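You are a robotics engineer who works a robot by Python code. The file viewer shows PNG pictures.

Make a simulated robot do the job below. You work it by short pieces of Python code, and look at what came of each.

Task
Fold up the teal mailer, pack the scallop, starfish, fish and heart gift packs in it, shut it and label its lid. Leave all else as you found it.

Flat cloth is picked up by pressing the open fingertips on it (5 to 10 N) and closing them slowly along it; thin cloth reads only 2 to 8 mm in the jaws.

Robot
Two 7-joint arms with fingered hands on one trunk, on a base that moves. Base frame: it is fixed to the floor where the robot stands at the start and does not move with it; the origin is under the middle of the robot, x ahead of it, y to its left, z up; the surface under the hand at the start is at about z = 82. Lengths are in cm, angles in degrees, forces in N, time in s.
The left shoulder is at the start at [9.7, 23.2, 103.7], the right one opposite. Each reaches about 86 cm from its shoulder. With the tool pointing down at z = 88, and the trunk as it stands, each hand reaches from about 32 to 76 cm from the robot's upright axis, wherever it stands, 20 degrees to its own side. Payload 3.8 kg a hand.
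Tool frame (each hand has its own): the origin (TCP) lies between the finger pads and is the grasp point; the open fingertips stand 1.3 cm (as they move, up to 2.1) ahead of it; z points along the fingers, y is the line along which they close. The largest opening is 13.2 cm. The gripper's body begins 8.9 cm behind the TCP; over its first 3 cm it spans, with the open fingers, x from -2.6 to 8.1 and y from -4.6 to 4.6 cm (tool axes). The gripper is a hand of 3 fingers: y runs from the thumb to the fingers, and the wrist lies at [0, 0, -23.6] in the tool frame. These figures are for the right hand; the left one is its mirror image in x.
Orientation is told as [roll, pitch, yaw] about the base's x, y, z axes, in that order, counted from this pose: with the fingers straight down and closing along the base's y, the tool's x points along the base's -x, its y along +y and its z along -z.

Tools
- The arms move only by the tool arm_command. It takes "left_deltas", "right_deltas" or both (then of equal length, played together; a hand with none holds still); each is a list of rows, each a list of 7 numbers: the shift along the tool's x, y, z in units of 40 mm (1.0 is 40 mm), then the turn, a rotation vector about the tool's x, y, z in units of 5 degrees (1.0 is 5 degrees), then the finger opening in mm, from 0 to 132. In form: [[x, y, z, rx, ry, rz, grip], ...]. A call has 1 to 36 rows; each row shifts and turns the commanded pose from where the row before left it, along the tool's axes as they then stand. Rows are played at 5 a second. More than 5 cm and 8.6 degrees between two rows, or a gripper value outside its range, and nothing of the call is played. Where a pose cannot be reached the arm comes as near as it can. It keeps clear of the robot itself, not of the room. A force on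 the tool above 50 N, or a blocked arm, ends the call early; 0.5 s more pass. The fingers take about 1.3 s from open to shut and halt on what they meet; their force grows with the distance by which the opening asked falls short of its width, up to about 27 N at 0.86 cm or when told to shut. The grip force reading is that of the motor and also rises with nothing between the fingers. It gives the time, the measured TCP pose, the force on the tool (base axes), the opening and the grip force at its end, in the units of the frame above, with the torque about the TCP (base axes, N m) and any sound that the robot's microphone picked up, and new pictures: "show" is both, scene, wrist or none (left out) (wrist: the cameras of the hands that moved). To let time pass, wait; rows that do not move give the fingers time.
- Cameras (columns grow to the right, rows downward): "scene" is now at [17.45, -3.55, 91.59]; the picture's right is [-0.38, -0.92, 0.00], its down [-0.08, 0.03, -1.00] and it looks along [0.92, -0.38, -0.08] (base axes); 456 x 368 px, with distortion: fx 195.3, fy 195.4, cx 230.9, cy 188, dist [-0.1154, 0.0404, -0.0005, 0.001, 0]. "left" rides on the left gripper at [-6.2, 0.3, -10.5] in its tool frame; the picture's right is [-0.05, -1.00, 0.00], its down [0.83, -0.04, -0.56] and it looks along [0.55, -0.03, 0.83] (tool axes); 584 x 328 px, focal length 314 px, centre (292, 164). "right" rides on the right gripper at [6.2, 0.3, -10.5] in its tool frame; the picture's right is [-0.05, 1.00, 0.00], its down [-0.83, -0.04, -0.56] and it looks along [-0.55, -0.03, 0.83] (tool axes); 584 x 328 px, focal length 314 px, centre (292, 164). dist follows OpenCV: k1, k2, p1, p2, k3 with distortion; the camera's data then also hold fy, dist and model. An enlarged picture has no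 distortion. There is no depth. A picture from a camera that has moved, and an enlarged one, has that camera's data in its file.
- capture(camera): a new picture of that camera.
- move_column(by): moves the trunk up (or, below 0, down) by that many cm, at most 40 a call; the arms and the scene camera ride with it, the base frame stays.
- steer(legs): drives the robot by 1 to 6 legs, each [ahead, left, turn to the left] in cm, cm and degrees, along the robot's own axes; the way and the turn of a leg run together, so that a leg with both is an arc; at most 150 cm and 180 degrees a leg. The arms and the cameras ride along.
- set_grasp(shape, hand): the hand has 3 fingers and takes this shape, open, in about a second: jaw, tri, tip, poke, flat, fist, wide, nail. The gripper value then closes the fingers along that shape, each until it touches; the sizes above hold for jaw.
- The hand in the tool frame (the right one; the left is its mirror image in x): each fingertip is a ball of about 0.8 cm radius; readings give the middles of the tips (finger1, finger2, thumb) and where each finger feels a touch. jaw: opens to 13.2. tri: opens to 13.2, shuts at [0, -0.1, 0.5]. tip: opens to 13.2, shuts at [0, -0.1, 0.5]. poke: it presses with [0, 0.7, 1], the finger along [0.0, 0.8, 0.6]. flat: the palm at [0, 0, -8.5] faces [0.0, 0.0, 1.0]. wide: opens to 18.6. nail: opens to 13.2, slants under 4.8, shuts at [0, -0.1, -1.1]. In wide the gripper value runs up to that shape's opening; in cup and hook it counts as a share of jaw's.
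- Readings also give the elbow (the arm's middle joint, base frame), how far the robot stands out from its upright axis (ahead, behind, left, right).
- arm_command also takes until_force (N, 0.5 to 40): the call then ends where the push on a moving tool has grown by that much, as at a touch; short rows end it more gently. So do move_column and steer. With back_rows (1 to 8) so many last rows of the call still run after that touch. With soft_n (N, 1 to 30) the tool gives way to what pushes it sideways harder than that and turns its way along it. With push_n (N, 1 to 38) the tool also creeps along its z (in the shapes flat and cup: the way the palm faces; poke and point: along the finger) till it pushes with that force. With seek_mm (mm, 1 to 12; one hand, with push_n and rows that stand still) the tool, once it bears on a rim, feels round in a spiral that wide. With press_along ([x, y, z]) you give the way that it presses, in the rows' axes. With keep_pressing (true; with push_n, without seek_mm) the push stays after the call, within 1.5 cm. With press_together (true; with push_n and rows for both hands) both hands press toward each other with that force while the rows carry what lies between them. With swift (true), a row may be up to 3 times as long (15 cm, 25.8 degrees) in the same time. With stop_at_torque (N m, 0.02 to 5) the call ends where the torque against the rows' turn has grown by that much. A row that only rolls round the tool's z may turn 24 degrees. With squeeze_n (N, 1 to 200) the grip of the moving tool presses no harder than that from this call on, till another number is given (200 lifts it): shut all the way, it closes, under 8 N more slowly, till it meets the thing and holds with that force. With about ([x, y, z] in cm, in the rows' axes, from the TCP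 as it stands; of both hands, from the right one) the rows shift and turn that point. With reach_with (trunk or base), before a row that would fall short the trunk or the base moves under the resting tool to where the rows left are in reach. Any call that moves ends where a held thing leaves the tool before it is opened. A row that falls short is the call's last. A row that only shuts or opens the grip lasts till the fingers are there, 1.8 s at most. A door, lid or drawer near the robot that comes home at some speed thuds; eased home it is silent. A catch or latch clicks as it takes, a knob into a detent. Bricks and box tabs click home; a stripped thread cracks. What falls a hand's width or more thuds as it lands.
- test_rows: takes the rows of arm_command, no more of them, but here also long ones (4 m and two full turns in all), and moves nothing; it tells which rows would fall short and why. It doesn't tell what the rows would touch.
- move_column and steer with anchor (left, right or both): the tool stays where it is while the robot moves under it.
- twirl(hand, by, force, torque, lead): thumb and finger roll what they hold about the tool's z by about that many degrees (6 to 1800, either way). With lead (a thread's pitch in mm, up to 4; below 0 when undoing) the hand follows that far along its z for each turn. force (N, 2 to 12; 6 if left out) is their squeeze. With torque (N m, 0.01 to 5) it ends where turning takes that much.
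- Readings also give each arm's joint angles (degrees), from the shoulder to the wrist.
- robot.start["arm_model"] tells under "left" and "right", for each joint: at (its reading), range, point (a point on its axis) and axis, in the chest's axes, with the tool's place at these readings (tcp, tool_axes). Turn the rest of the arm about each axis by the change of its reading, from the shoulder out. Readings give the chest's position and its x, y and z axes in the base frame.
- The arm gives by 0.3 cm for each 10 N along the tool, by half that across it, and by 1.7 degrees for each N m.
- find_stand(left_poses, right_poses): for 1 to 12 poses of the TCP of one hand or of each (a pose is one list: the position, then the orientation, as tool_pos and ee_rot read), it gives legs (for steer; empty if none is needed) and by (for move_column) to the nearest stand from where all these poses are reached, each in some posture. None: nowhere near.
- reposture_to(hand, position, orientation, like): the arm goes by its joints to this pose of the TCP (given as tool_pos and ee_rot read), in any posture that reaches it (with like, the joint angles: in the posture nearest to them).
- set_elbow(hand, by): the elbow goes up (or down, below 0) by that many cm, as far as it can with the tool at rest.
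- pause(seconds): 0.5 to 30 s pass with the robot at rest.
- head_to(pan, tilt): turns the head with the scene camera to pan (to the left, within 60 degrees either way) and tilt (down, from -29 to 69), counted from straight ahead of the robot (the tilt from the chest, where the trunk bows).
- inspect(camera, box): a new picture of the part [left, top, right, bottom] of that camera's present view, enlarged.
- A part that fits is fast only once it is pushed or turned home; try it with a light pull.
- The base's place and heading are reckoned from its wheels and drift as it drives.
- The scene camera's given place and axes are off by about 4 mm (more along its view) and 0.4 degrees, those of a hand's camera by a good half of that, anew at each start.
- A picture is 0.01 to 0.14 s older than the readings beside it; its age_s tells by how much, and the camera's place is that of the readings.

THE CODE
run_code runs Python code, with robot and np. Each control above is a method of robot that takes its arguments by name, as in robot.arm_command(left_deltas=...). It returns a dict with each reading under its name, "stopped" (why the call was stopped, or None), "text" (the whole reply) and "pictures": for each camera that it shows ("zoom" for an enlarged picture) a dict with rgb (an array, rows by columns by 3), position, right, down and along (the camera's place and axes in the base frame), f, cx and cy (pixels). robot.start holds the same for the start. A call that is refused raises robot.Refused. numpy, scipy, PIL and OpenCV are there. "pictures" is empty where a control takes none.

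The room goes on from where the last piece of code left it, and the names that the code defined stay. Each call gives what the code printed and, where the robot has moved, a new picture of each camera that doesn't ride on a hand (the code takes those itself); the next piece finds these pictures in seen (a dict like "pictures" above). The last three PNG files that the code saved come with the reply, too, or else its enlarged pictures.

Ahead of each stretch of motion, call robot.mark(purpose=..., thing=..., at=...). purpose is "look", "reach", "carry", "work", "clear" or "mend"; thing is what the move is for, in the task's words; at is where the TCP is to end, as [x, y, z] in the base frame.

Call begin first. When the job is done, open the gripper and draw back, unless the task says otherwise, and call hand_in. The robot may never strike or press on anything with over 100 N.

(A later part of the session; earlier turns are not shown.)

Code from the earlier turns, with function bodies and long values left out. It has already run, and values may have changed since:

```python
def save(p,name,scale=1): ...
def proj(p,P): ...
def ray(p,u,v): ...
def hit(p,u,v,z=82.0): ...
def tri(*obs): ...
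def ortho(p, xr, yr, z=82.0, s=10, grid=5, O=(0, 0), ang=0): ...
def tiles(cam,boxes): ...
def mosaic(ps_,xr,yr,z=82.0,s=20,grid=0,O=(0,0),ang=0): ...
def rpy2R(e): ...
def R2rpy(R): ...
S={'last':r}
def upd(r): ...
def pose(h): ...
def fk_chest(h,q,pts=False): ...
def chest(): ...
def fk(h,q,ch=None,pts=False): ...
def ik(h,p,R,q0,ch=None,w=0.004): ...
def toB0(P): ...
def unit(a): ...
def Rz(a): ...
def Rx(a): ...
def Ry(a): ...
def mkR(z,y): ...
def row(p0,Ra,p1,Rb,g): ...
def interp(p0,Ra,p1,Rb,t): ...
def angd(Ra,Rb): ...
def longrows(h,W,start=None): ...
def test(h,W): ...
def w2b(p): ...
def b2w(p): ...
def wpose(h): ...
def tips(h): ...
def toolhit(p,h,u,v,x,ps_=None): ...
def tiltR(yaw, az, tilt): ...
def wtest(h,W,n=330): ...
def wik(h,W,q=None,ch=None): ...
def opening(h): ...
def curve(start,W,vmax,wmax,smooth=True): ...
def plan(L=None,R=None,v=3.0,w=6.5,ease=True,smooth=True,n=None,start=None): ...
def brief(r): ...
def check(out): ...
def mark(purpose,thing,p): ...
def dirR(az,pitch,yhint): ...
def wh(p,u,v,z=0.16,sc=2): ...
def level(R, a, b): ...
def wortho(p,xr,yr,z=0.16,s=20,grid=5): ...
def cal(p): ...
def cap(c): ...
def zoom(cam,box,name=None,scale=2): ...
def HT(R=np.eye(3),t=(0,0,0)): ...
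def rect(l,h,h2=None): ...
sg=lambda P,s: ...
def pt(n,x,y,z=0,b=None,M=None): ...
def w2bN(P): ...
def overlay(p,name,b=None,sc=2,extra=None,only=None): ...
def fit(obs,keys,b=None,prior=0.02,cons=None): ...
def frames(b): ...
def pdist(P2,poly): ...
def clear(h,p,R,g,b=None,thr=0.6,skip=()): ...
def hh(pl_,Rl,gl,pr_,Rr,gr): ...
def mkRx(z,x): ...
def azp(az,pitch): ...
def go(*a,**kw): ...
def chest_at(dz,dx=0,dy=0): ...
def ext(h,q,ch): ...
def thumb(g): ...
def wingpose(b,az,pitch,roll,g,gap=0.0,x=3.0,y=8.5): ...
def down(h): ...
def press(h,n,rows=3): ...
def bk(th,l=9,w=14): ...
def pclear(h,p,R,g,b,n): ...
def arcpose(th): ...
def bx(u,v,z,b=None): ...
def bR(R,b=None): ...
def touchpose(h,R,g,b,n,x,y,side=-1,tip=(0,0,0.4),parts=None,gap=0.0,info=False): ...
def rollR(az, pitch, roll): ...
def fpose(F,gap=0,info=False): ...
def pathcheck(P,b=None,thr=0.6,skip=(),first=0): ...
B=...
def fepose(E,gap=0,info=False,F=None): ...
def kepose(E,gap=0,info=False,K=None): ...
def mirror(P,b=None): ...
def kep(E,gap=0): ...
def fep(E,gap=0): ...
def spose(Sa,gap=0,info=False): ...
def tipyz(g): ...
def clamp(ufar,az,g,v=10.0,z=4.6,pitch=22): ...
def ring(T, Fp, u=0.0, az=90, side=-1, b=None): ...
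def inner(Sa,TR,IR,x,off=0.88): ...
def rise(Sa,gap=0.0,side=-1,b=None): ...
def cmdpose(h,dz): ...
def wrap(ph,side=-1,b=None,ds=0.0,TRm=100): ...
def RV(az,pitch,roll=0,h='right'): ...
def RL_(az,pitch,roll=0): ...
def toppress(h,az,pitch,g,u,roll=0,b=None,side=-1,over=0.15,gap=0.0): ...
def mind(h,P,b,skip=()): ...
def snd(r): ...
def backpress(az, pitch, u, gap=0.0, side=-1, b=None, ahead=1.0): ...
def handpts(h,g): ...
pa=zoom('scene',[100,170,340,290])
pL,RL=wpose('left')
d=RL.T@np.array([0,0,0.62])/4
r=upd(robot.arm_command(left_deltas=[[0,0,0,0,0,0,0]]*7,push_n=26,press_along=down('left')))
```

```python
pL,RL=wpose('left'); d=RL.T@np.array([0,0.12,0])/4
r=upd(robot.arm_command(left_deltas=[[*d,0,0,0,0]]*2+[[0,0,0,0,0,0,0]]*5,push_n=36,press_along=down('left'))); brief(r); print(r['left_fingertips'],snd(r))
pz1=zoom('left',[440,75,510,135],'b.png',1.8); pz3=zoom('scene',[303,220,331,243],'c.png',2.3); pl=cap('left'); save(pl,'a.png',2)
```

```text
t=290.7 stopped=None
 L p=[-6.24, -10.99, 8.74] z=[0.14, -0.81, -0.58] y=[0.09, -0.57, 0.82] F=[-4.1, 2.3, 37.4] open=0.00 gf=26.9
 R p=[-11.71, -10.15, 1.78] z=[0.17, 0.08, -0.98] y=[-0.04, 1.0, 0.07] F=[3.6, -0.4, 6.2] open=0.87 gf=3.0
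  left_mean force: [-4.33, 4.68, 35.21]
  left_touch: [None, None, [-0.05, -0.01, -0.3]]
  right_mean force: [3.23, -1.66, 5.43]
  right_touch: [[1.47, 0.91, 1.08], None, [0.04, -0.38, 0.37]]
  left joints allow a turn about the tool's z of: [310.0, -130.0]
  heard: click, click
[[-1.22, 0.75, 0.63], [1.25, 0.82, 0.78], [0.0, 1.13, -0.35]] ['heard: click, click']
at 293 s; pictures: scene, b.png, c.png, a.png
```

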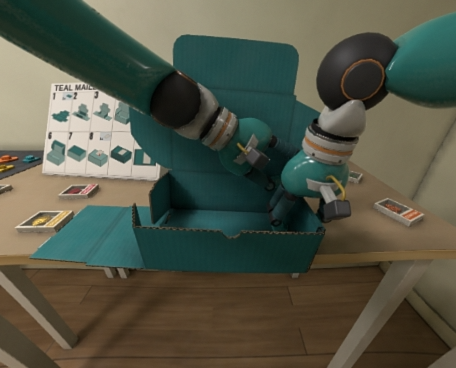

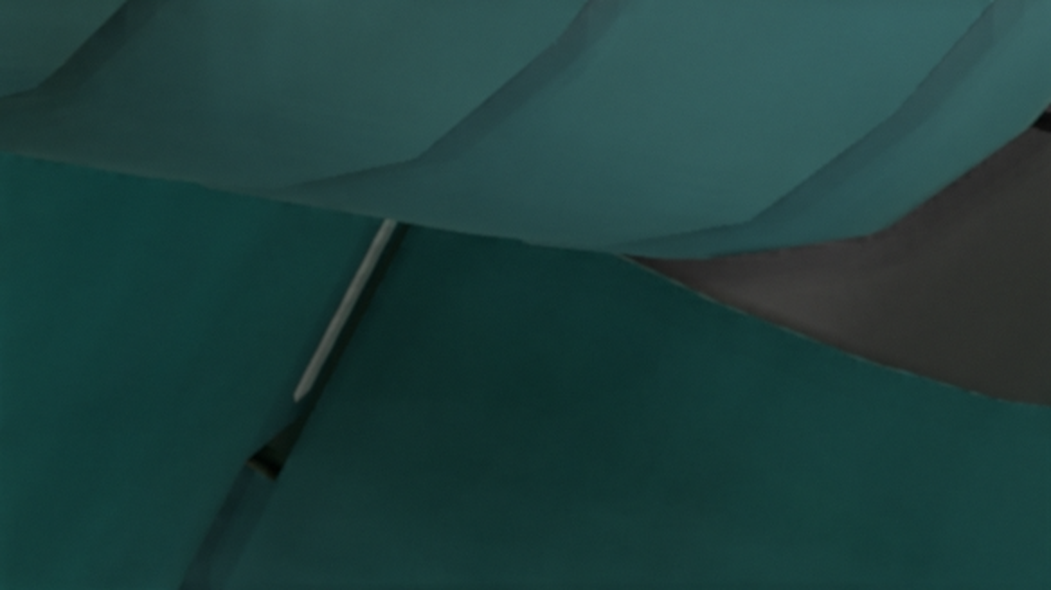

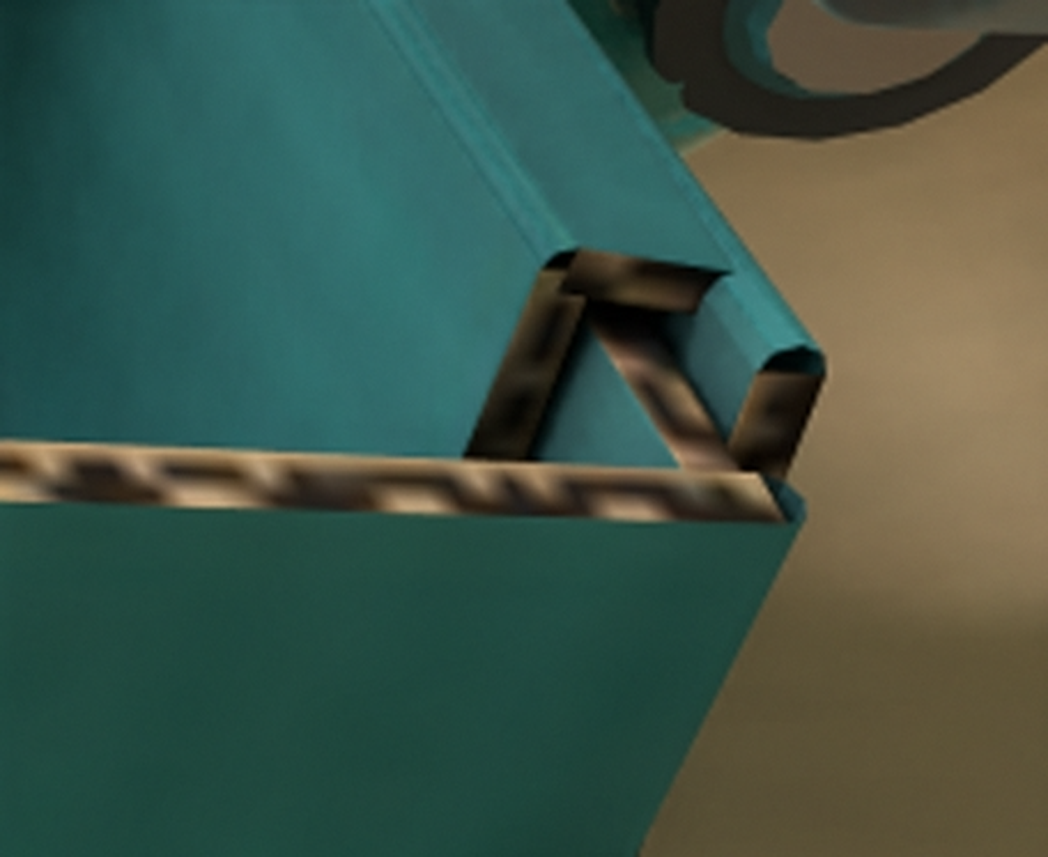

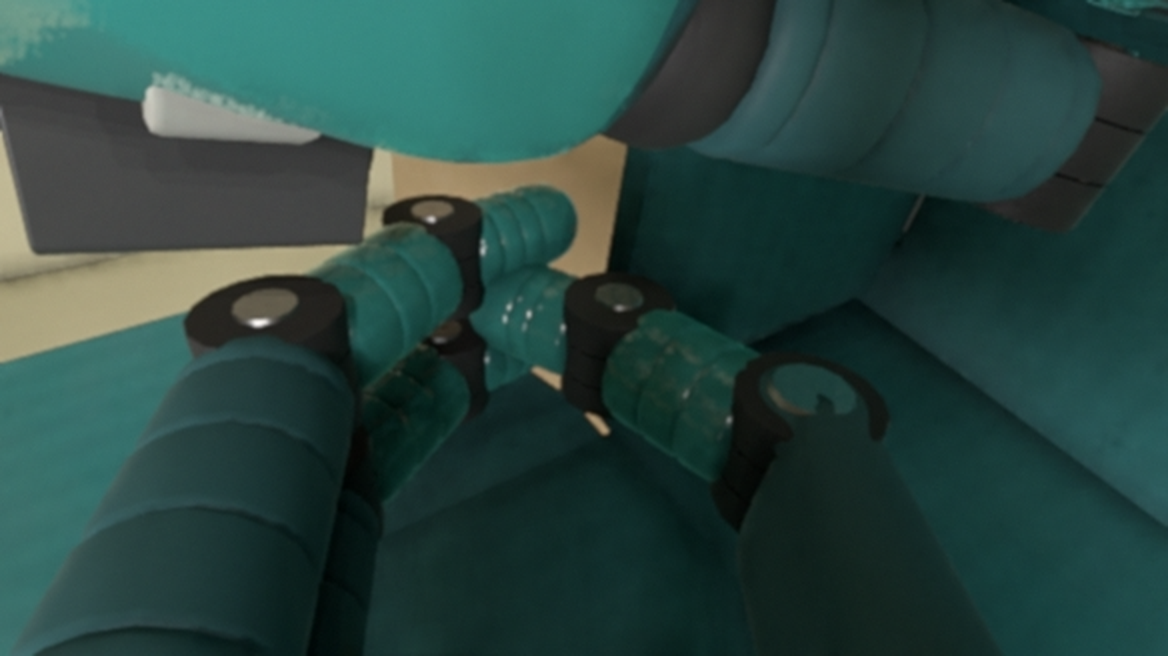

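```python
B.update(TR=86,IR=94,F=85,K=85,FR=90,KR=90)
UC=-3.3
def lift(Sa,gap=0.0,b=None,info=False):
    # left flap: fingers under the inner panel
    b=dict(b or B,SL=Sa); k=[0,15,39,60,90]; I=lambda y:np.interp(Sa,k,y)
    R=bR(RV(-I([50,58,76,84,90]),I([-14,-10,0,2,2])),b); g=I([0.4,0.4,1.9,5.6,8.3]); y,zz=tipyz(g)
    o=touchpose('left',R,g,b,'IL',I([5.6,5.8,6.4,6.5,6.5]),-I([-5.5,-5.2,-4.0,UC,UC]),tip=(0,y,zz),gap=gap,info=True,parts=('f1','f2'))
    return (o[0],o[1],b) if info else o[0]
for Sa in (0,8,15,27,39,60,75,90):
    P,i,b=lift(Sa,info=True); print(Sa,np.round(P[0],1),round(P[2],1),i,clear('left',*P,b,1.2,skip=('FL','KL')))
pL,RL=wpose('left'); pR,RR=wpose('right')
P0=lift(0,1.0)
WLl=[(pL+[-0.3,1.0,2.8],RL,0.4),(np.array([-12,3,15.]),RV(-70,28),0.4),(np.array([-21,20,11.]),RV(-58,8),0.4),(np.array([-25.5,30,0.]),RV(-50,-10),0.4),(P0[0]+[-3.5,2.5,-0.6],P0[1],0.4),P0]
Rh=bR(RV(90,68)); ph=bx(1.0,-3.0,2.3)
WRr=[(pR,RR,2.6),(pR+[-0.4,-0.2,4.0],RR,2.8),(bx(-0.3,-11.2,11.0),bR(RV(90,80)),2.4),(bx(0.5,-5.5,11.0),bR(RV(90,72)),0.8),(bx(1.0,-3.2,6.5),Rh,0),(ph,Rh,0)]
st={'left':(pL-[0,0,1.8],RL,0.0),'right':(pR-[0,0,0.3],RR,0.9)}
P=go(L=WLl,R=WRr,v=3.4,start=st,dry=True); pathcheck(P,thr=0.7,first=1)
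wik('left',WLl+[lift(s) for s in (15,39,60,90)]);
```

```text
0 [-18.6  27.1  -2.7] 0.4 ('f2m', [8.6, 6.4]) IL:f2m- -0.0 table:f2T 1.2
8 [-18.4  27.3  -0.4] 0.4 ('f1d', [6.7, 7.5]) IL:f1d- -0.0 table:f2T 1.1
15 [-18.3  27.3   1.4] 0.4 ('f1d', [7.0, 7.3]) IL:f1d- 0.0
27 [-17.7  26.7   4.4] 1.2 ('f1d', [7.7, 6.5]) IL:f1d- 0.0
39 [-17.   25.5   7.1] 1.9 ('f1T', [6.2, 5.2]) IL:f1T- 0.0
60 [-16.1  21.7   9.3] 5.6 ('f1T', [6.4, 4.5]) IL:f1T- 0.0
75 [-16.   18.1  10.4] 7.0 ('f1T', [6.5, 4.5]) IL:f1T- 0.0
90 [-15.8  14.2  10.5] 8.3 ('f1T', [6.5, 4.5]) SL:thT- 0.4 IL:f1T- 0.0
rows 21 test: every row is in reach
left 
left 1 [ -6.5 -10.2  11.2] LID:bar+ 0.4
right 1 [-11.7 -10.1   1.6] base:f1T+ 0.0 IR:f2T- 0.6 table:thT 0.2
right 2 [-11.7 -10.2   2. ] base:f1T+ 0.5 table:thT 0.5
hands 0.8
   [ -6.5 -10.   11.5] [ 103.   38. -109.   87.   -1.   14.   95.] 0.0 0.0 elbow [-23.  31.  41.]
   [-12.   3.  15.] [  92.   68. -101.  117.   -5.    1.   90.] 0.0 0.0 elbow [-31.  46.  40.]
   [-21.  20.  11.] [  2.  78. -29. 122.   8.  21.  46.] 0.0 0.0 elbow [-55.  56.  27.]
   [-25.5  30.    0. ] [ -8.  57. -28.  88.   8.  61.  30.] 0.0 0.0 elbow [-61.  51.  17.]
   [-22.1  29.6  -4.3] [  1.  47. -31.  71.   7.  68.  30.] 0.0 0.0 elbow [-58.  47.  12.]
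   [-18.6  27.1  -3.7] [  5.  45. -32.  71.   6.  64.  31.] 0.0 0.0 elbow [-56.  46.  11.]
   [-18.3  27.3   1.4] [  6.  56. -33.  82.   5.  59.  39.] 0.0 0.0 elbow [-55.  50.  16.]
   [-17.   25.5   7.1] [ 20.  69. -41.  86.  -4.  61.  56.] 0.0 0.0 elbow [-49.  53.  23.]
   [-16.1  21.7   9.3] [ 29.  68. -45.  87.  -9.  62.  63.] 0.0 0.0 elbow [-45.  52.  23.]
   [-15.8  14.2  10.5] [ 37.  63. -50.  90. -14.  57.  69.] 0.0 0.0 elbow [-42.  50.  22.]
at 295 s; pictures: scene
```

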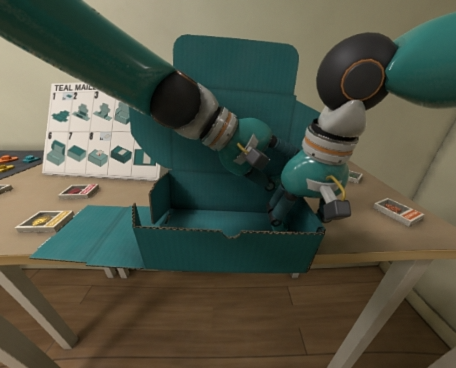

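```python
mark('reach','left side wall of the teal mailer',P0[0])
r=go(L=WLl,R=WRr,v=3.4,start=st,squeeze_n=200,may_stop=True); print(snd(r))
ps=zoom('scene',[20,20,400,330]); overlay(ps,'a.png',sc=2.5); pl=cap('left'); overlay(pl,'b.png'); pz3=zoom('scene',[265,195,335,250],'c.png',2.3)
```

```text
t=301.4 stopped=None
 L p=[-18.44, 27.35, -3.34] z=[0.65, -0.72, 0.23] y=[-0.15, 0.17, 0.97] F=[-0.5, -0.2, -0.3] open=0.00 gf=26.9
 R p=[-10.66, -1.76, 2.31] z=[-0.02, 0.37, -0.93] y=[-0.04, 0.93, 0.37] F=[-0.5, 0.2, 0.1] open=0.00 gf=26.6
  left joints allow a turn about the tool's z of: [240.0, -160.0]
  right joints allow a turn about the tool's z of: [230.0, -140.0]
[]
at 304 s; pictures: scene, a.png, b.png, c.png
```

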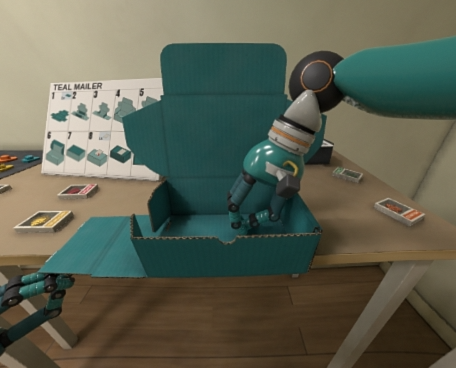

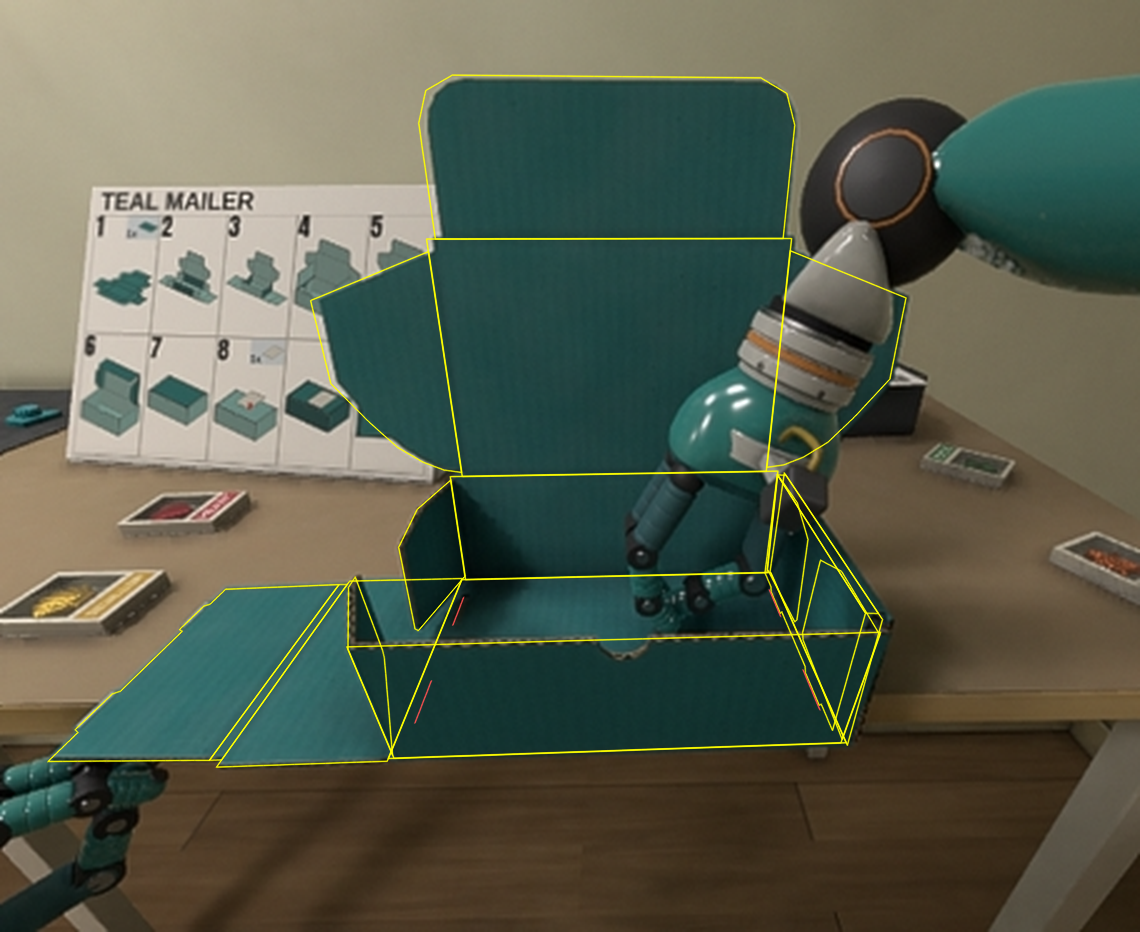

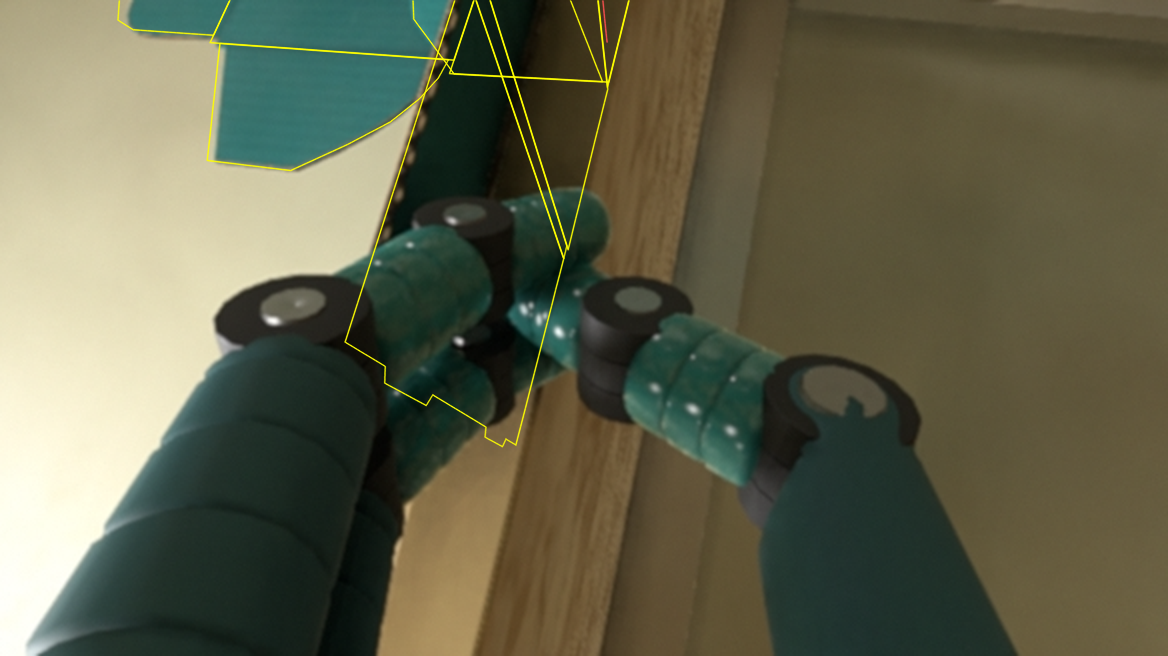

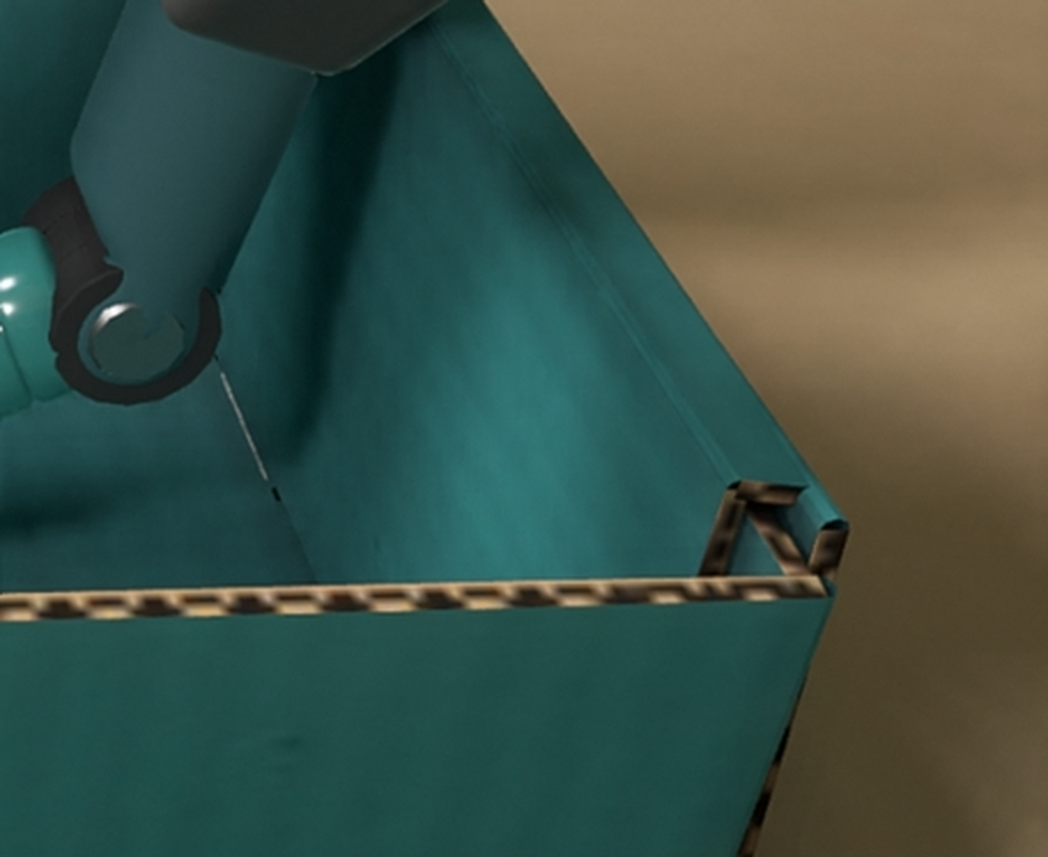

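```python
B.update(v=1.16,SR=89)
def earhold(vt,g,pitch,u=-3.0,dz=0.0):
    R=bR(RV(90,pitch)); y,zz=tipyz(g); c=bx(u,vt,0.3+0.82+dz)
    return c-R@np.array([0,-y,zz]),R,g
def eardist(P,FL): 
    s=clear('right',*P,dict(B,FL=FL),9).split(); d=dict(zip([x.split(':')[0] for x in s[0::2]],zip(s[0::2],s[1::2]))); return d['FL']
for g,pitch,vt in ((11,66,3.0),(11,66,2.4),(10,64,3.4),(12.6,68,2.4),(13.0,68,2.4),(10.6,66,2.4)):
    P=earhold(vt,g,pitch); y,zz=tipyz(g); print(g,pitch,vt,'tip',np.round(Rz(-B['yaw'])@(P[0]+P[1]@[0,y,zz]-[B['u'],B['v'],0]),1),[eardist(P,a) for a in (68,80,86,92)],clear('right',*P,dict(B,SL=42,FL=86),1.5,skip=('FL',)))
```

```text
11 66 3.0 tip [-3.  14.6  6.3] [('FL:f2d-', '-0.7'), ('FL:f1m-', '0.2'), ('FL:f1m-', '0.6'), ('FL:f1m-', '0.9')] base:thT+ 0.0 table:thT 0.2
11 66 2.4 tip [-3.  14.   6.3] [('FL:f1d-', '-0.9'), ('FL:f1m-', '-0.2'), ('FL:f1m-', '0.1'), ('FL:f1m-', '0.4')] base:thT+ 0.0 table:thT 0.2
10 64 3.4 tip [-3.  13.9  6.2] [('FL:f1d-', '-1.0'), ('FL:f1m-', '-0.2'), ('FL:f1m-', '0.0'), ('FL:f1m-', '0.4')] base:thT+ 0.0 table:thT 0.2
12.6 68 2.4 tip [-3.  15.7  6.5] [('FL:f2d-', '0.3'), ('FL:f1m-', '1.0'), ('FL:f1m-', '1.3'), ('FL:f1m-', '1.6')] base:thT+ 0.0 SL:f2T+ 1.1 TL:f2T+ 1.3 table:thT 0.2
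13.0 68 2.4 tip [-3.  16.   6.6] [('FL:f2d-', '0.6'), ('FL:f1m-', '1.3'), ('FL:f1m-', '1.6'), ('FL:f1m-', '1.9')] base:thT+ 0.0 SL:f1T+ 0.9 TL:f1T+ 1.0 IL:f1T+ 1.3 table:thT 0.2
10.6 66 2.4 tip [-3.  13.6  6.1] [('FL:f1d-', '-1.0'), ('FL:f2d-', '-0.5'), ('FL:f1m-', '-0.2'), ('FL:f1m-', '0.1')] base:thT+ 0.0 table:thT 0.2
at 304 s; pictures: none, as the robot has not moved
```

```python
def earhold(vt,g,pitch,u=-0.6,dz=0.0,az=100):
    R=bR(RV(az,pitch)); y,zz=tipyz(g); c=bx(u,vt,0.3+0.82+dz)
    return c-R@np.array([0,-y,zz]),R,g
for g,pitch in ((13,68),(11.2,66),(10.9,66)):
    P=earhold(2.4,g,pitch); print(g,[eardist(P,a) for a in (68,80,86,92)],clear('right',*P,dict(B,SL=45,FL=86),1.5,skip=('FL',)))
W1=[earhold(-1.0,5,66,0.3,4.5,94),earhold(2.0,12.0,67,-0.5,5.2),earhold(2.4,13,68,dz=2.5),earhold(2.4,13,68,dz=-0.4)]
W2=[earhold(2.4,12,67,dz=-0.45),earhold(2.4,11.0,66,dz=-0.45)]
P=go(R=W1,v=2.0,dry=True); pathcheck(P,thr=0.6)
```

```text
13 [('FL:f1m-', '0.4'), ('FL:f1m-', '1.0'), ('FL:f1m-', '1.3'), ('FL:f1m-', '1.7')] base:thT+ 0.0 SL:f2T+ 0.5 TL:f2T+ 0.6 IL:f2T+ 0.9 table:thT 0.2
11.2 [('FL:f1d+', '-0.9'), ('FL:f1d-', '-0.4'), ('FL:f1m-', '-0.0'), ('FL:f1m-', '0.3')] base:thT+ 0.0 table:thT 0.2
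10.9 [('FL:f1d+', '-0.9'), ('FL:f1d-', '-0.6'), ('FL:f1m-', '-0.2'), ('FL:f1m-', '0.1')] base:thT+ 0.0 table:thT 0.2
rows 12 test: every row is in reach
right 
right 10 [-14.1  10.    4.6] base:thT+ 0.4 table:thT 0.6
right 11 [-14.1  10.    3.9] base:thT+ -0.4 FL:f1m- 0.1 table:thT -0.2
at 306 s; pictures: scene
```

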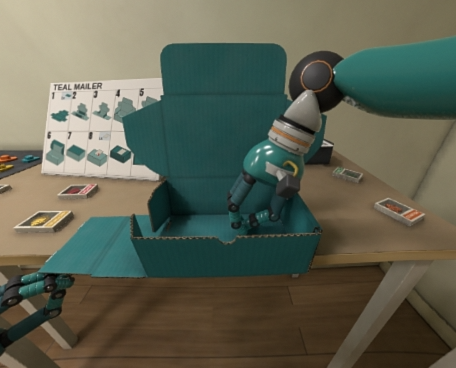

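```python
mark('work','front left ear of the teal mailer',W2[-1][0])
r=go(R=W1+W2,v=1.6,may_stop=True,hold=1); print(r['right_fingertips'])
ps=zoom('scene',[100,150,340,300]); overlay(ps,'a.png',dict(B,FL=86),sc=3)
```

```text
t=310.2 stopped=None
 L p=[-18.44, 27.39, -3.5] z=[0.65, -0.72, 0.23] y=[-0.15, 0.17, 0.97] F=[-0.5, -0.3, 0.4] open=0.00 gf=26.8
 R p=[-13.78, 9.42, 4.39] z=[-0.09, 0.41, -0.91] y=[-0.18, 0.89, 0.42] F=[1.8, 3.0, 13.3] open=11.41 gf=5.3
  right_touch: [[1.61, 8.15, 0.8], None, [-0.17, -6.73, 1.31]]
  right joints allow a turn about the tool's z of: [210.0, -130.0]
[[1.19, 7.63, 0.17], [-1.22, 6.2, 0.53], [0.04, -6.15, 0.39]]
at 311 s; pictures: scene, a.png
```

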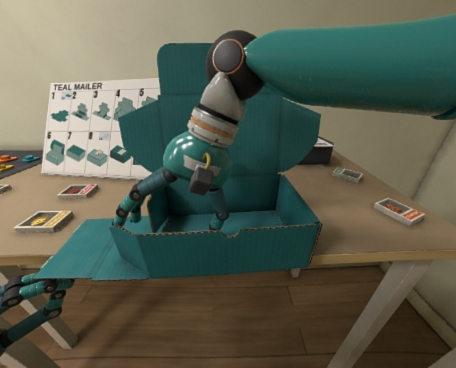

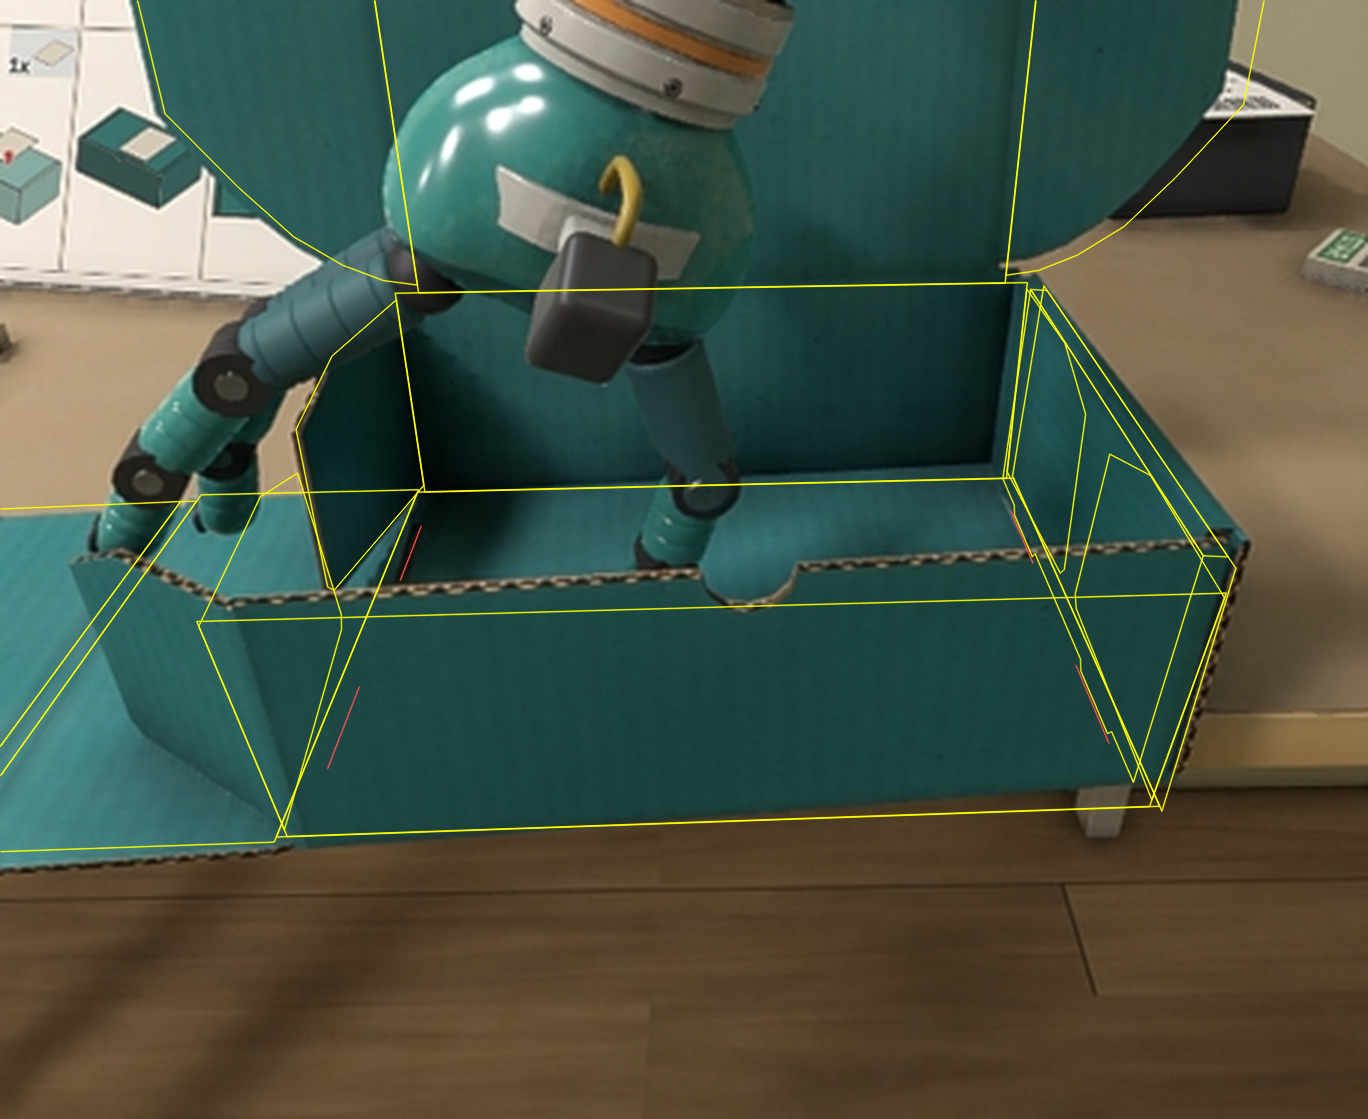

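```python
pR,RR=wpose('right')
mark('mend','front left ear of the teal mailer',pR+[0,1.0,4.6])
r=go(R=[(pR+[0,0.2,2.2],RR,12),(pR+[0,1.0,4.8],RR,13.2)],v=1.6,start=cmdpose('right',0.5),may_stop=True,hold=1); print(r['right_fingertips'],np.round(tips('right'),1))
pa=zoom('scene',[80,150,340,300],'a.png',3); pr=cap('right'); save(pr,'b.png',2)
```

```text
t=312.6 stopped=None
 L p=[-18.48, 27.44, -3.26] z=[0.65, -0.72, 0.23] y=[-0.15, 0.17, 0.97] F=[-0.4, -0.1, -0.1] open=0.00 gf=27.4
 R p=[-14.0, 10.11, 8.96] z=[-0.08, 0.39, -0.92] y=[-0.19, 0.9, 0.4] F=[0.8, -0.5, -0.1] open=13.11 gf=0.1
  right joints allow a turn about the tool's z of: [200.0, -140.0]
[[1.16, 7.42, 0.47], [-1.14, 7.46, 0.53], [0.02, -7.5, 0.37]] [[-16.6  16.7  11.5]
 [-14.3  17.2  11.5]
 [-12.6   3.5   5.6]]
at 314 s; pictures: scene, a.png, b.png
```

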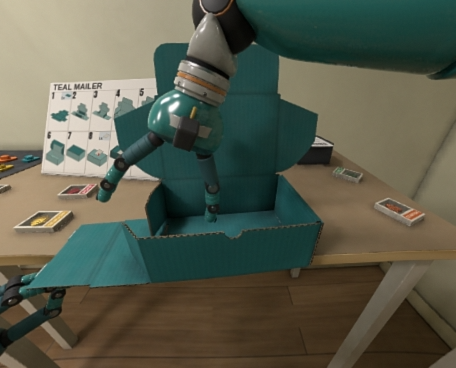

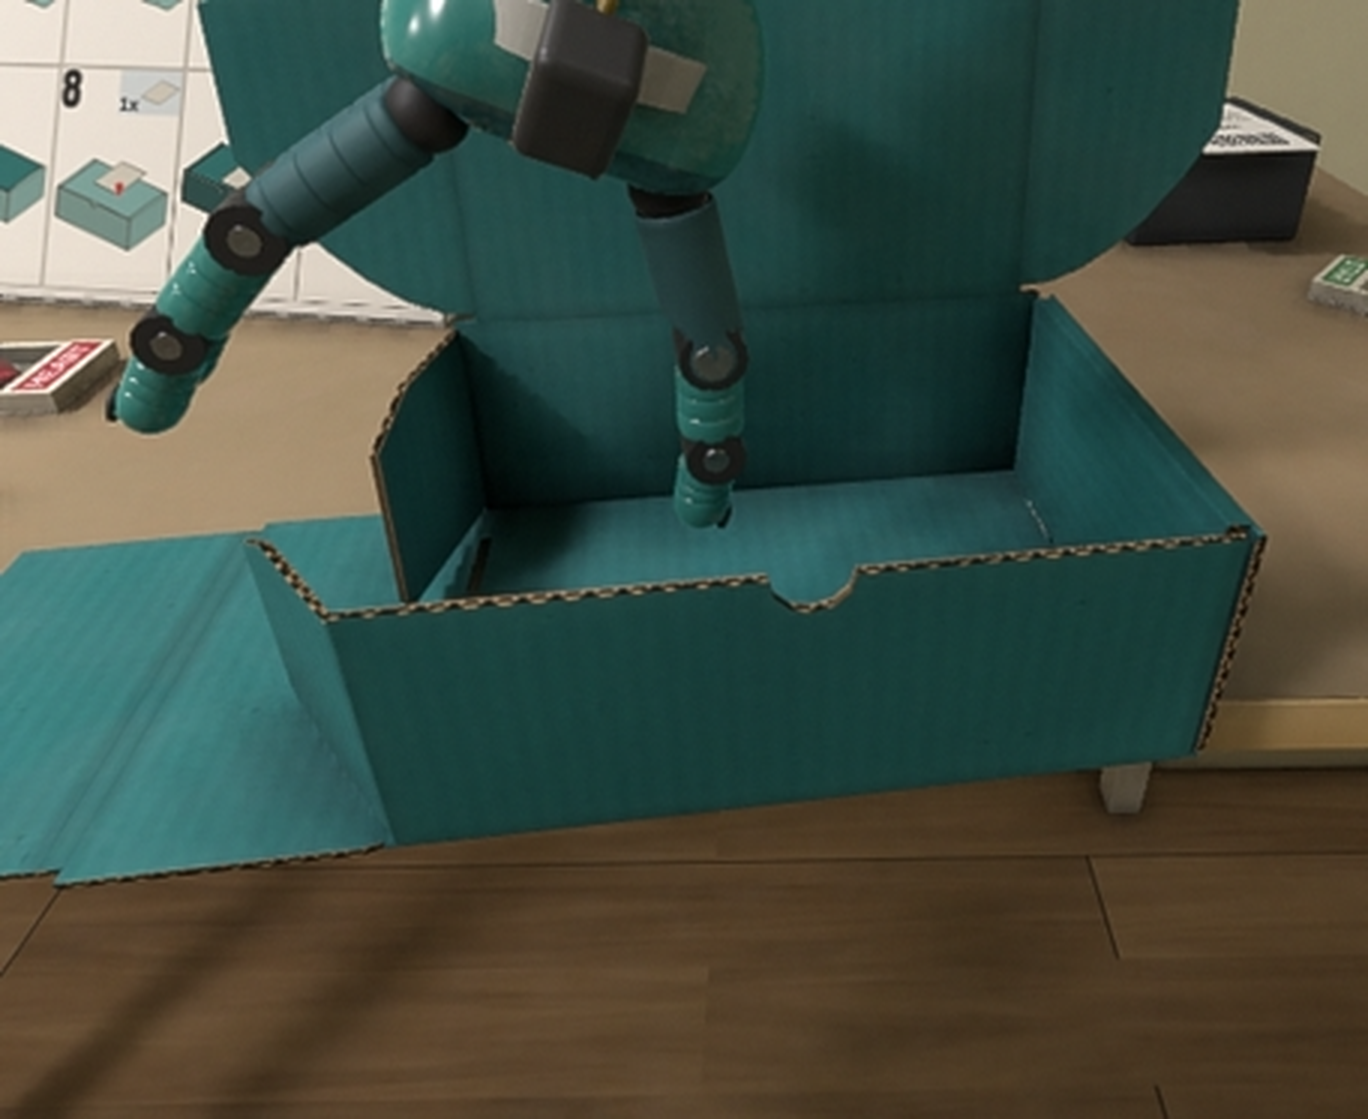

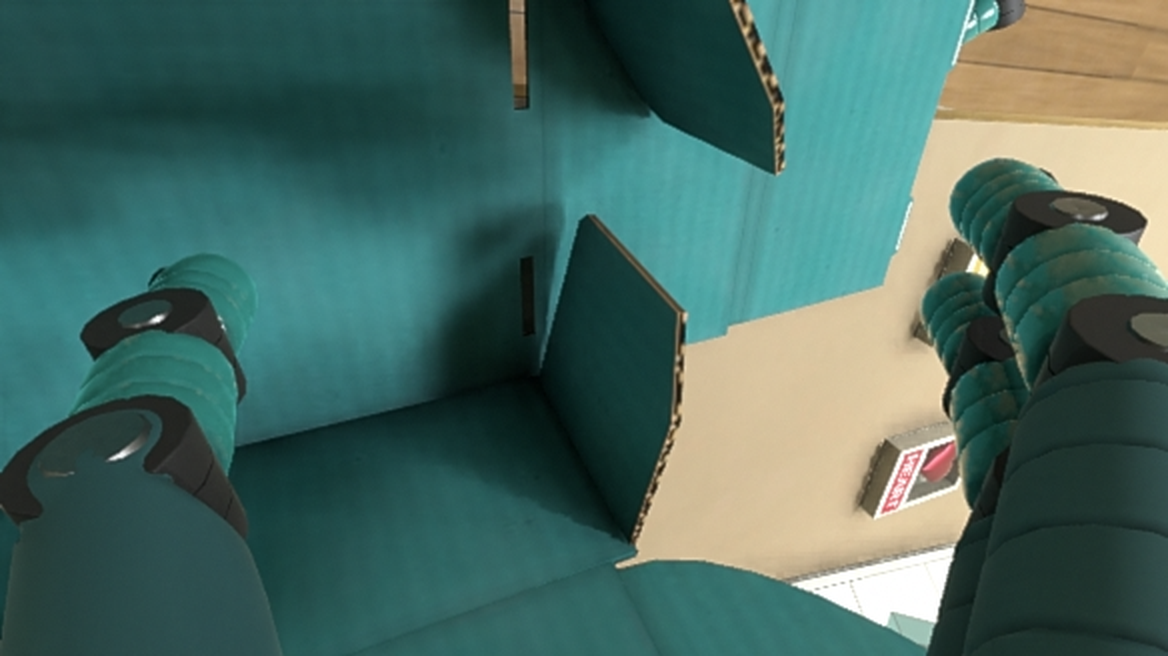

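```python
obs=[(pa,3,[('F',8.1,11.5,1250,533),('F',0,11.5,1197,750),('F',8.1,-11.5,328,620),('F',0,-11.5,394,845),('K',0,11.37,489,508),('KL',7,-0.65,405,598),('KL',7,-6.4,374,455),('SL',8.3,7.65,57,886),('IL',8,-7,22,552),('LID',0,-10.55,1022,288)]),
(pr,2,[('FL',7,6.4,780,172),('FL',7,0.65,650,112),('FL',4.5,7.72,778,92),('KL',7,-0.65,590,216),('KL',7,-6.4,684,312),('KL',0,-7.95,634,541),('K',0,11.37,537,376),('base',-2.4,11.05,521,108),('base',2.4,11.05,527,257),('base',5.4,11.05,529,335),('IL',8,-7,883,285)])]
b2=fit(obs,['u','v','yaw','F','K','FL','KL'],dict(B,yaw=7,FL=55))
B.update(b2); overlay(pr,'b.png'); overlay(pa,'a.png',sc=3)
print([Rz(-B['yaw'])@(t-[B['u'],B['v'],0]) for t in tips('right')])
print(clear('left',*wpose('left'),0,B,2))
```

```text
{'u': -11.8, 'v': 0.91, 'yaw': 7.71, 'F': 89.41, 'K': 84.58, 'FL': 52.82, 'KL': 77.26} res [0.15 0.32 0.05 0.12 0.13 0.14 0.09 0.07 0.15 0.37 0.18 0.35 0.17 0.06
 0.09 0.17 0.12 0.12 0.18 0.26 0.35]
[array([-2.62526771, 16.28896056, 11.49989934]), array([-0.33624646, 16.52147558, 11.46093154]), array([-0.46297206,  2.70045083,  5.61832805])]
IL:f1m- 0.5 table:f2T 1.0
at 314 s; pictures: b.png, a.png
```

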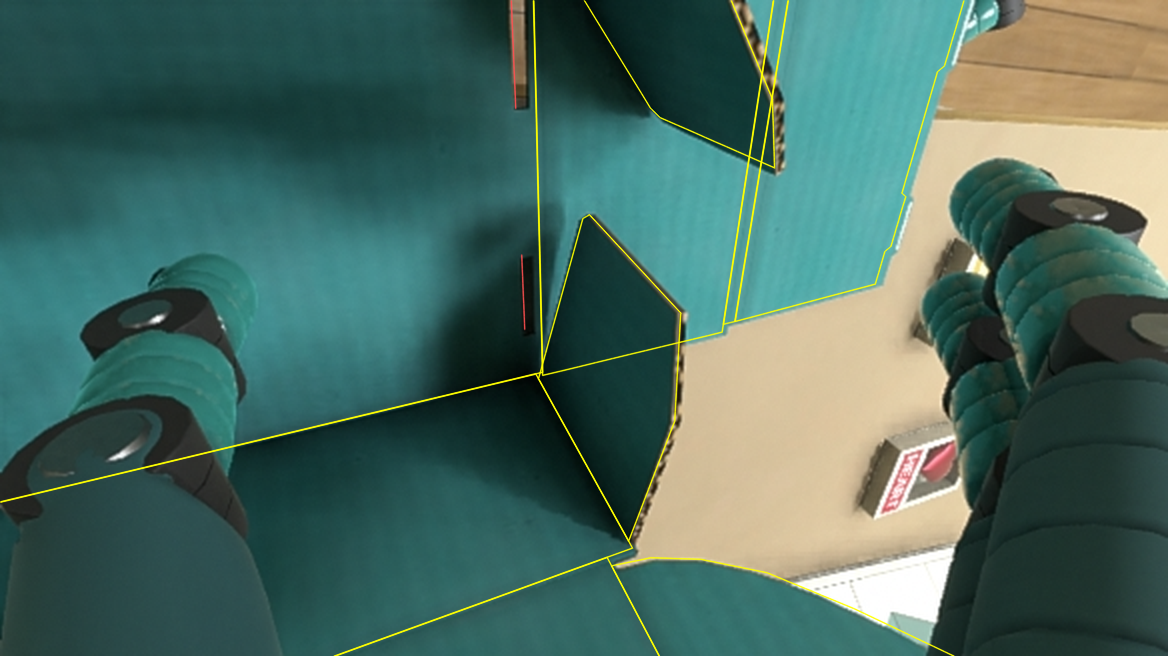

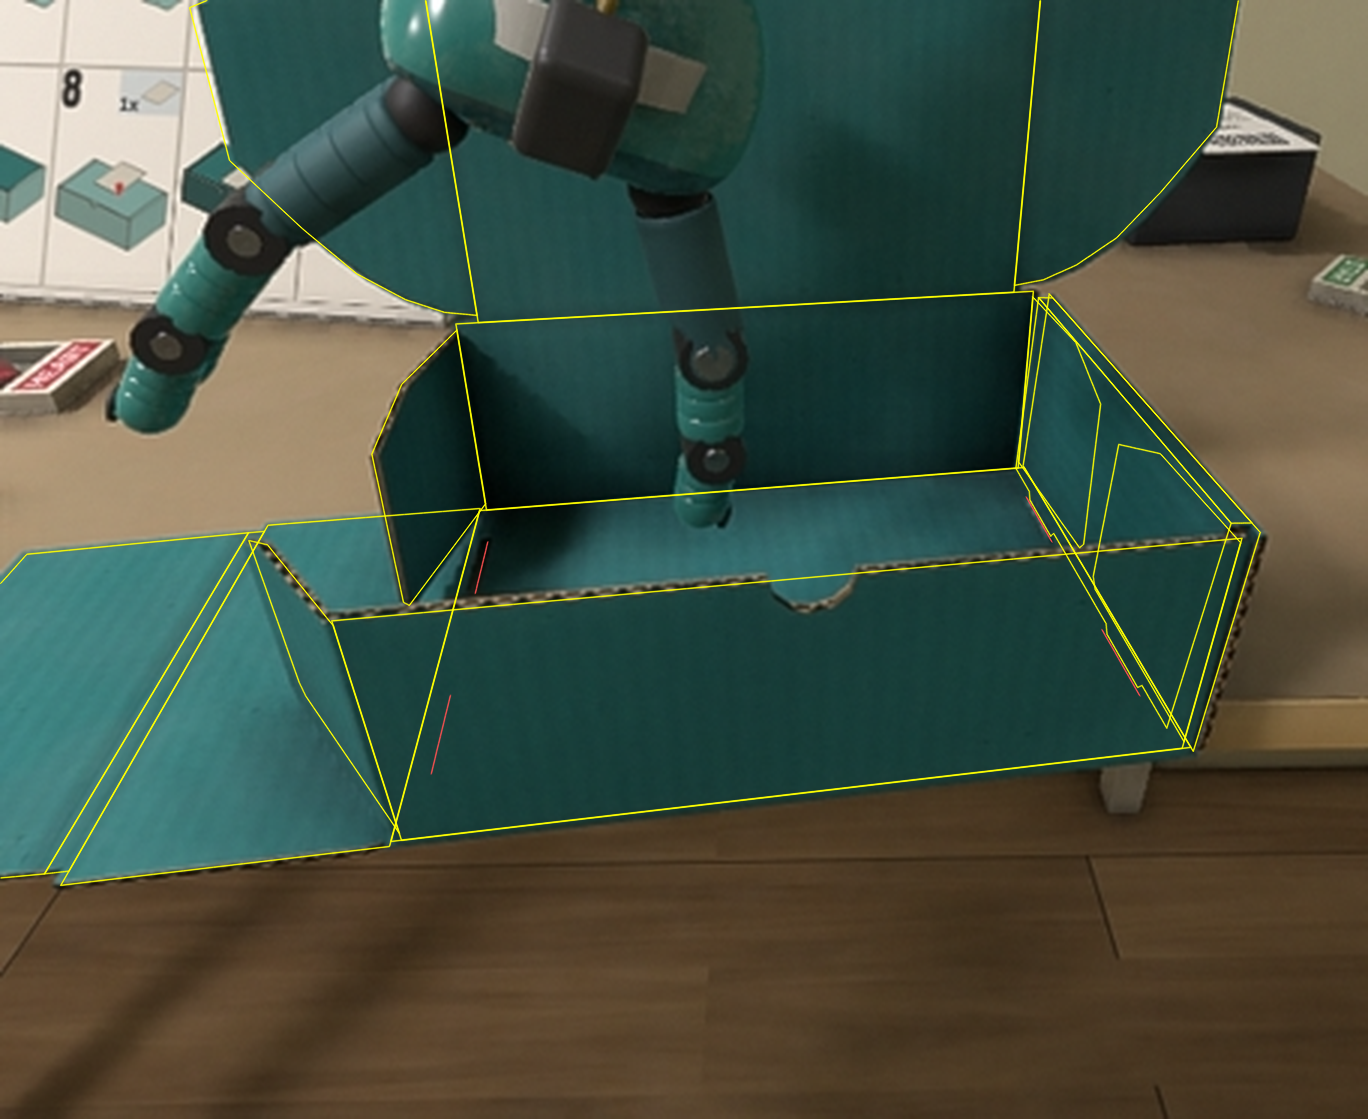

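```python
EH=lambda g,pitch,dz: earhold(4.4,g,pitch,u=0.0,dz=dz,az=102)
for g,pitch in ((13.2,68),(10,63),(9.6,62),(9.2,62),(8.8,61)):
    P=EH(g,pitch,0); y,zz=tipyz(g); print(g,'tip',np.round(Rz(-B['yaw'])@(P[0]+P[1]@[0,y,zz]-[B['u'],B['v'],0]),1),[eardist(P,a) for a in (53,80,86,92)],clear('right',*P,dict(B,SL=45,FL=86),1.5,skip=('FL',)))
W1=[EH(13.2,68,3.6),EH(13.2,68,-0.3)]
P=go(R=W1,v=1.4,dry=True); pathcheck(P,thr=0.9)
```

```text
13.2 tip [-2.9 17.9  6.7] [('FL:f1m-', '1.3'), ('FL:f1m-', '2.7'), ('FL:f1m-', '3.0'), ('FL:f1m-', '3.4')] base:thT+ 0.0 SL:f1T+ -0.2 TL:f1T+ -0.6 IL:f2T- -0.8 table:thT 0.2
10 tip [-2.2 14.6  6.4] [('FL:f1T+', '-0.8'), ('FL:f1d-', '0.3'), ('FL:f1m-', '0.6'), ('FL:f1m-', '1.0')] base:thT+ 0.0 SL:f2T+ 1.2 table:thT 0.2
9.6 tip [-2.1 14.2  6.4] [('FL:f1T+', '-0.4'), ('FL:f1d-', '-0.1'), ('FL:f1d-', '0.3'), ('FL:f1m-', '0.7')] base:thT+ 0.0 KL:f2d- 1.3 table:thT 0.2
9.2 tip [-2.  13.8  6.2] [('FL:f1T+', '-0.1'), ('FL:f1d-', '-0.4'), ('FL:f1d-', '-0.0'), ('FL:f1m-', '0.4')] base:thT+ 0.0 KL:f2d- 1.1 table:thT 0.2
8.8 tip [-1.9 13.4  6.2] [('FL:f1T+', '0.3'), ('FL:f1d-', '-0.7'), ('FL:f1d-', '-0.4'), ('FL:f1d-', '0.0')] base:thT+ 0.0 KL:f2d+ 1.0 table:thT 0.2
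rows 6 test: every row is in reach
right 
right 4 [-14.7  11.6   4.7] base:thT+ 0.4 table:thT 0.6
right 5 [-14.7  11.6   4. ] base:thT+ -0.3 table:thT -0.1
at 316 s; pictures: scene
```

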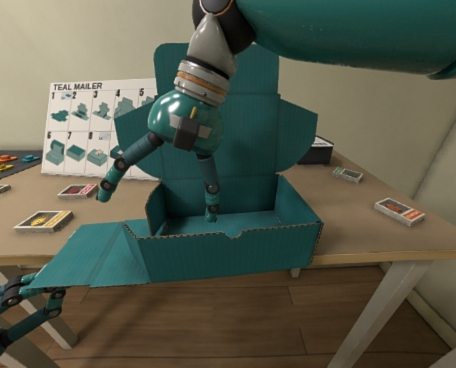

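```python
W2=[EH(11.5,65.5,-0.35),EH(10,63,-0.35),EH(9.0,61.5,-0.35)]
mark('work','front left ear of the teal mailer',W2[-1][0])
r=go(R=W1,v=1.4,may_stop=True,quiet=True)
out,P=plan(R=W2,v=0.5,w=1.5,start={'right':W1[-1]})
r=upd(robot.arm_command(right_deltas=out['right_deltas']+[[0,0,0,0,0,0,90]])); S['g']['right']=9.0; brief(r); print(r['right_fingertips'])
pr=cap('right'); overlay(pr,'b.png',dict(B,FL=88)); pa=zoom('scene',[80,150,340,300]); overlay(pa,'a.png',dict(B,FL=88),sc=3)
```

```text
t=320.9 stopped=None
 L p=[-18.43, 27.52, -3.35] z=[0.65, -0.72, 0.23] y=[-0.15, 0.17, 0.97] F=[-0.6, 0.3, 0.2] open=0.00 gf=27.2
 R p=[-13.91, 9.61, 4.12] z=[-0.16, 0.46, -0.87] y=[-0.3, 0.82, 0.48] F=[-0.8, 1.1, 6.3] open=8.43 gf=0.0
  right_touch: [None, None, [0.09, -5.42, 1.3]]
  right joints allow a turn about the tool's z of: [220.0, -120.0]
[[1.18, 5.21, 0.45], [-1.17, 5.27, 0.5], [-0.07, -4.75, 0.41]]
at 322 s; pictures: scene, b.png, a.png
```

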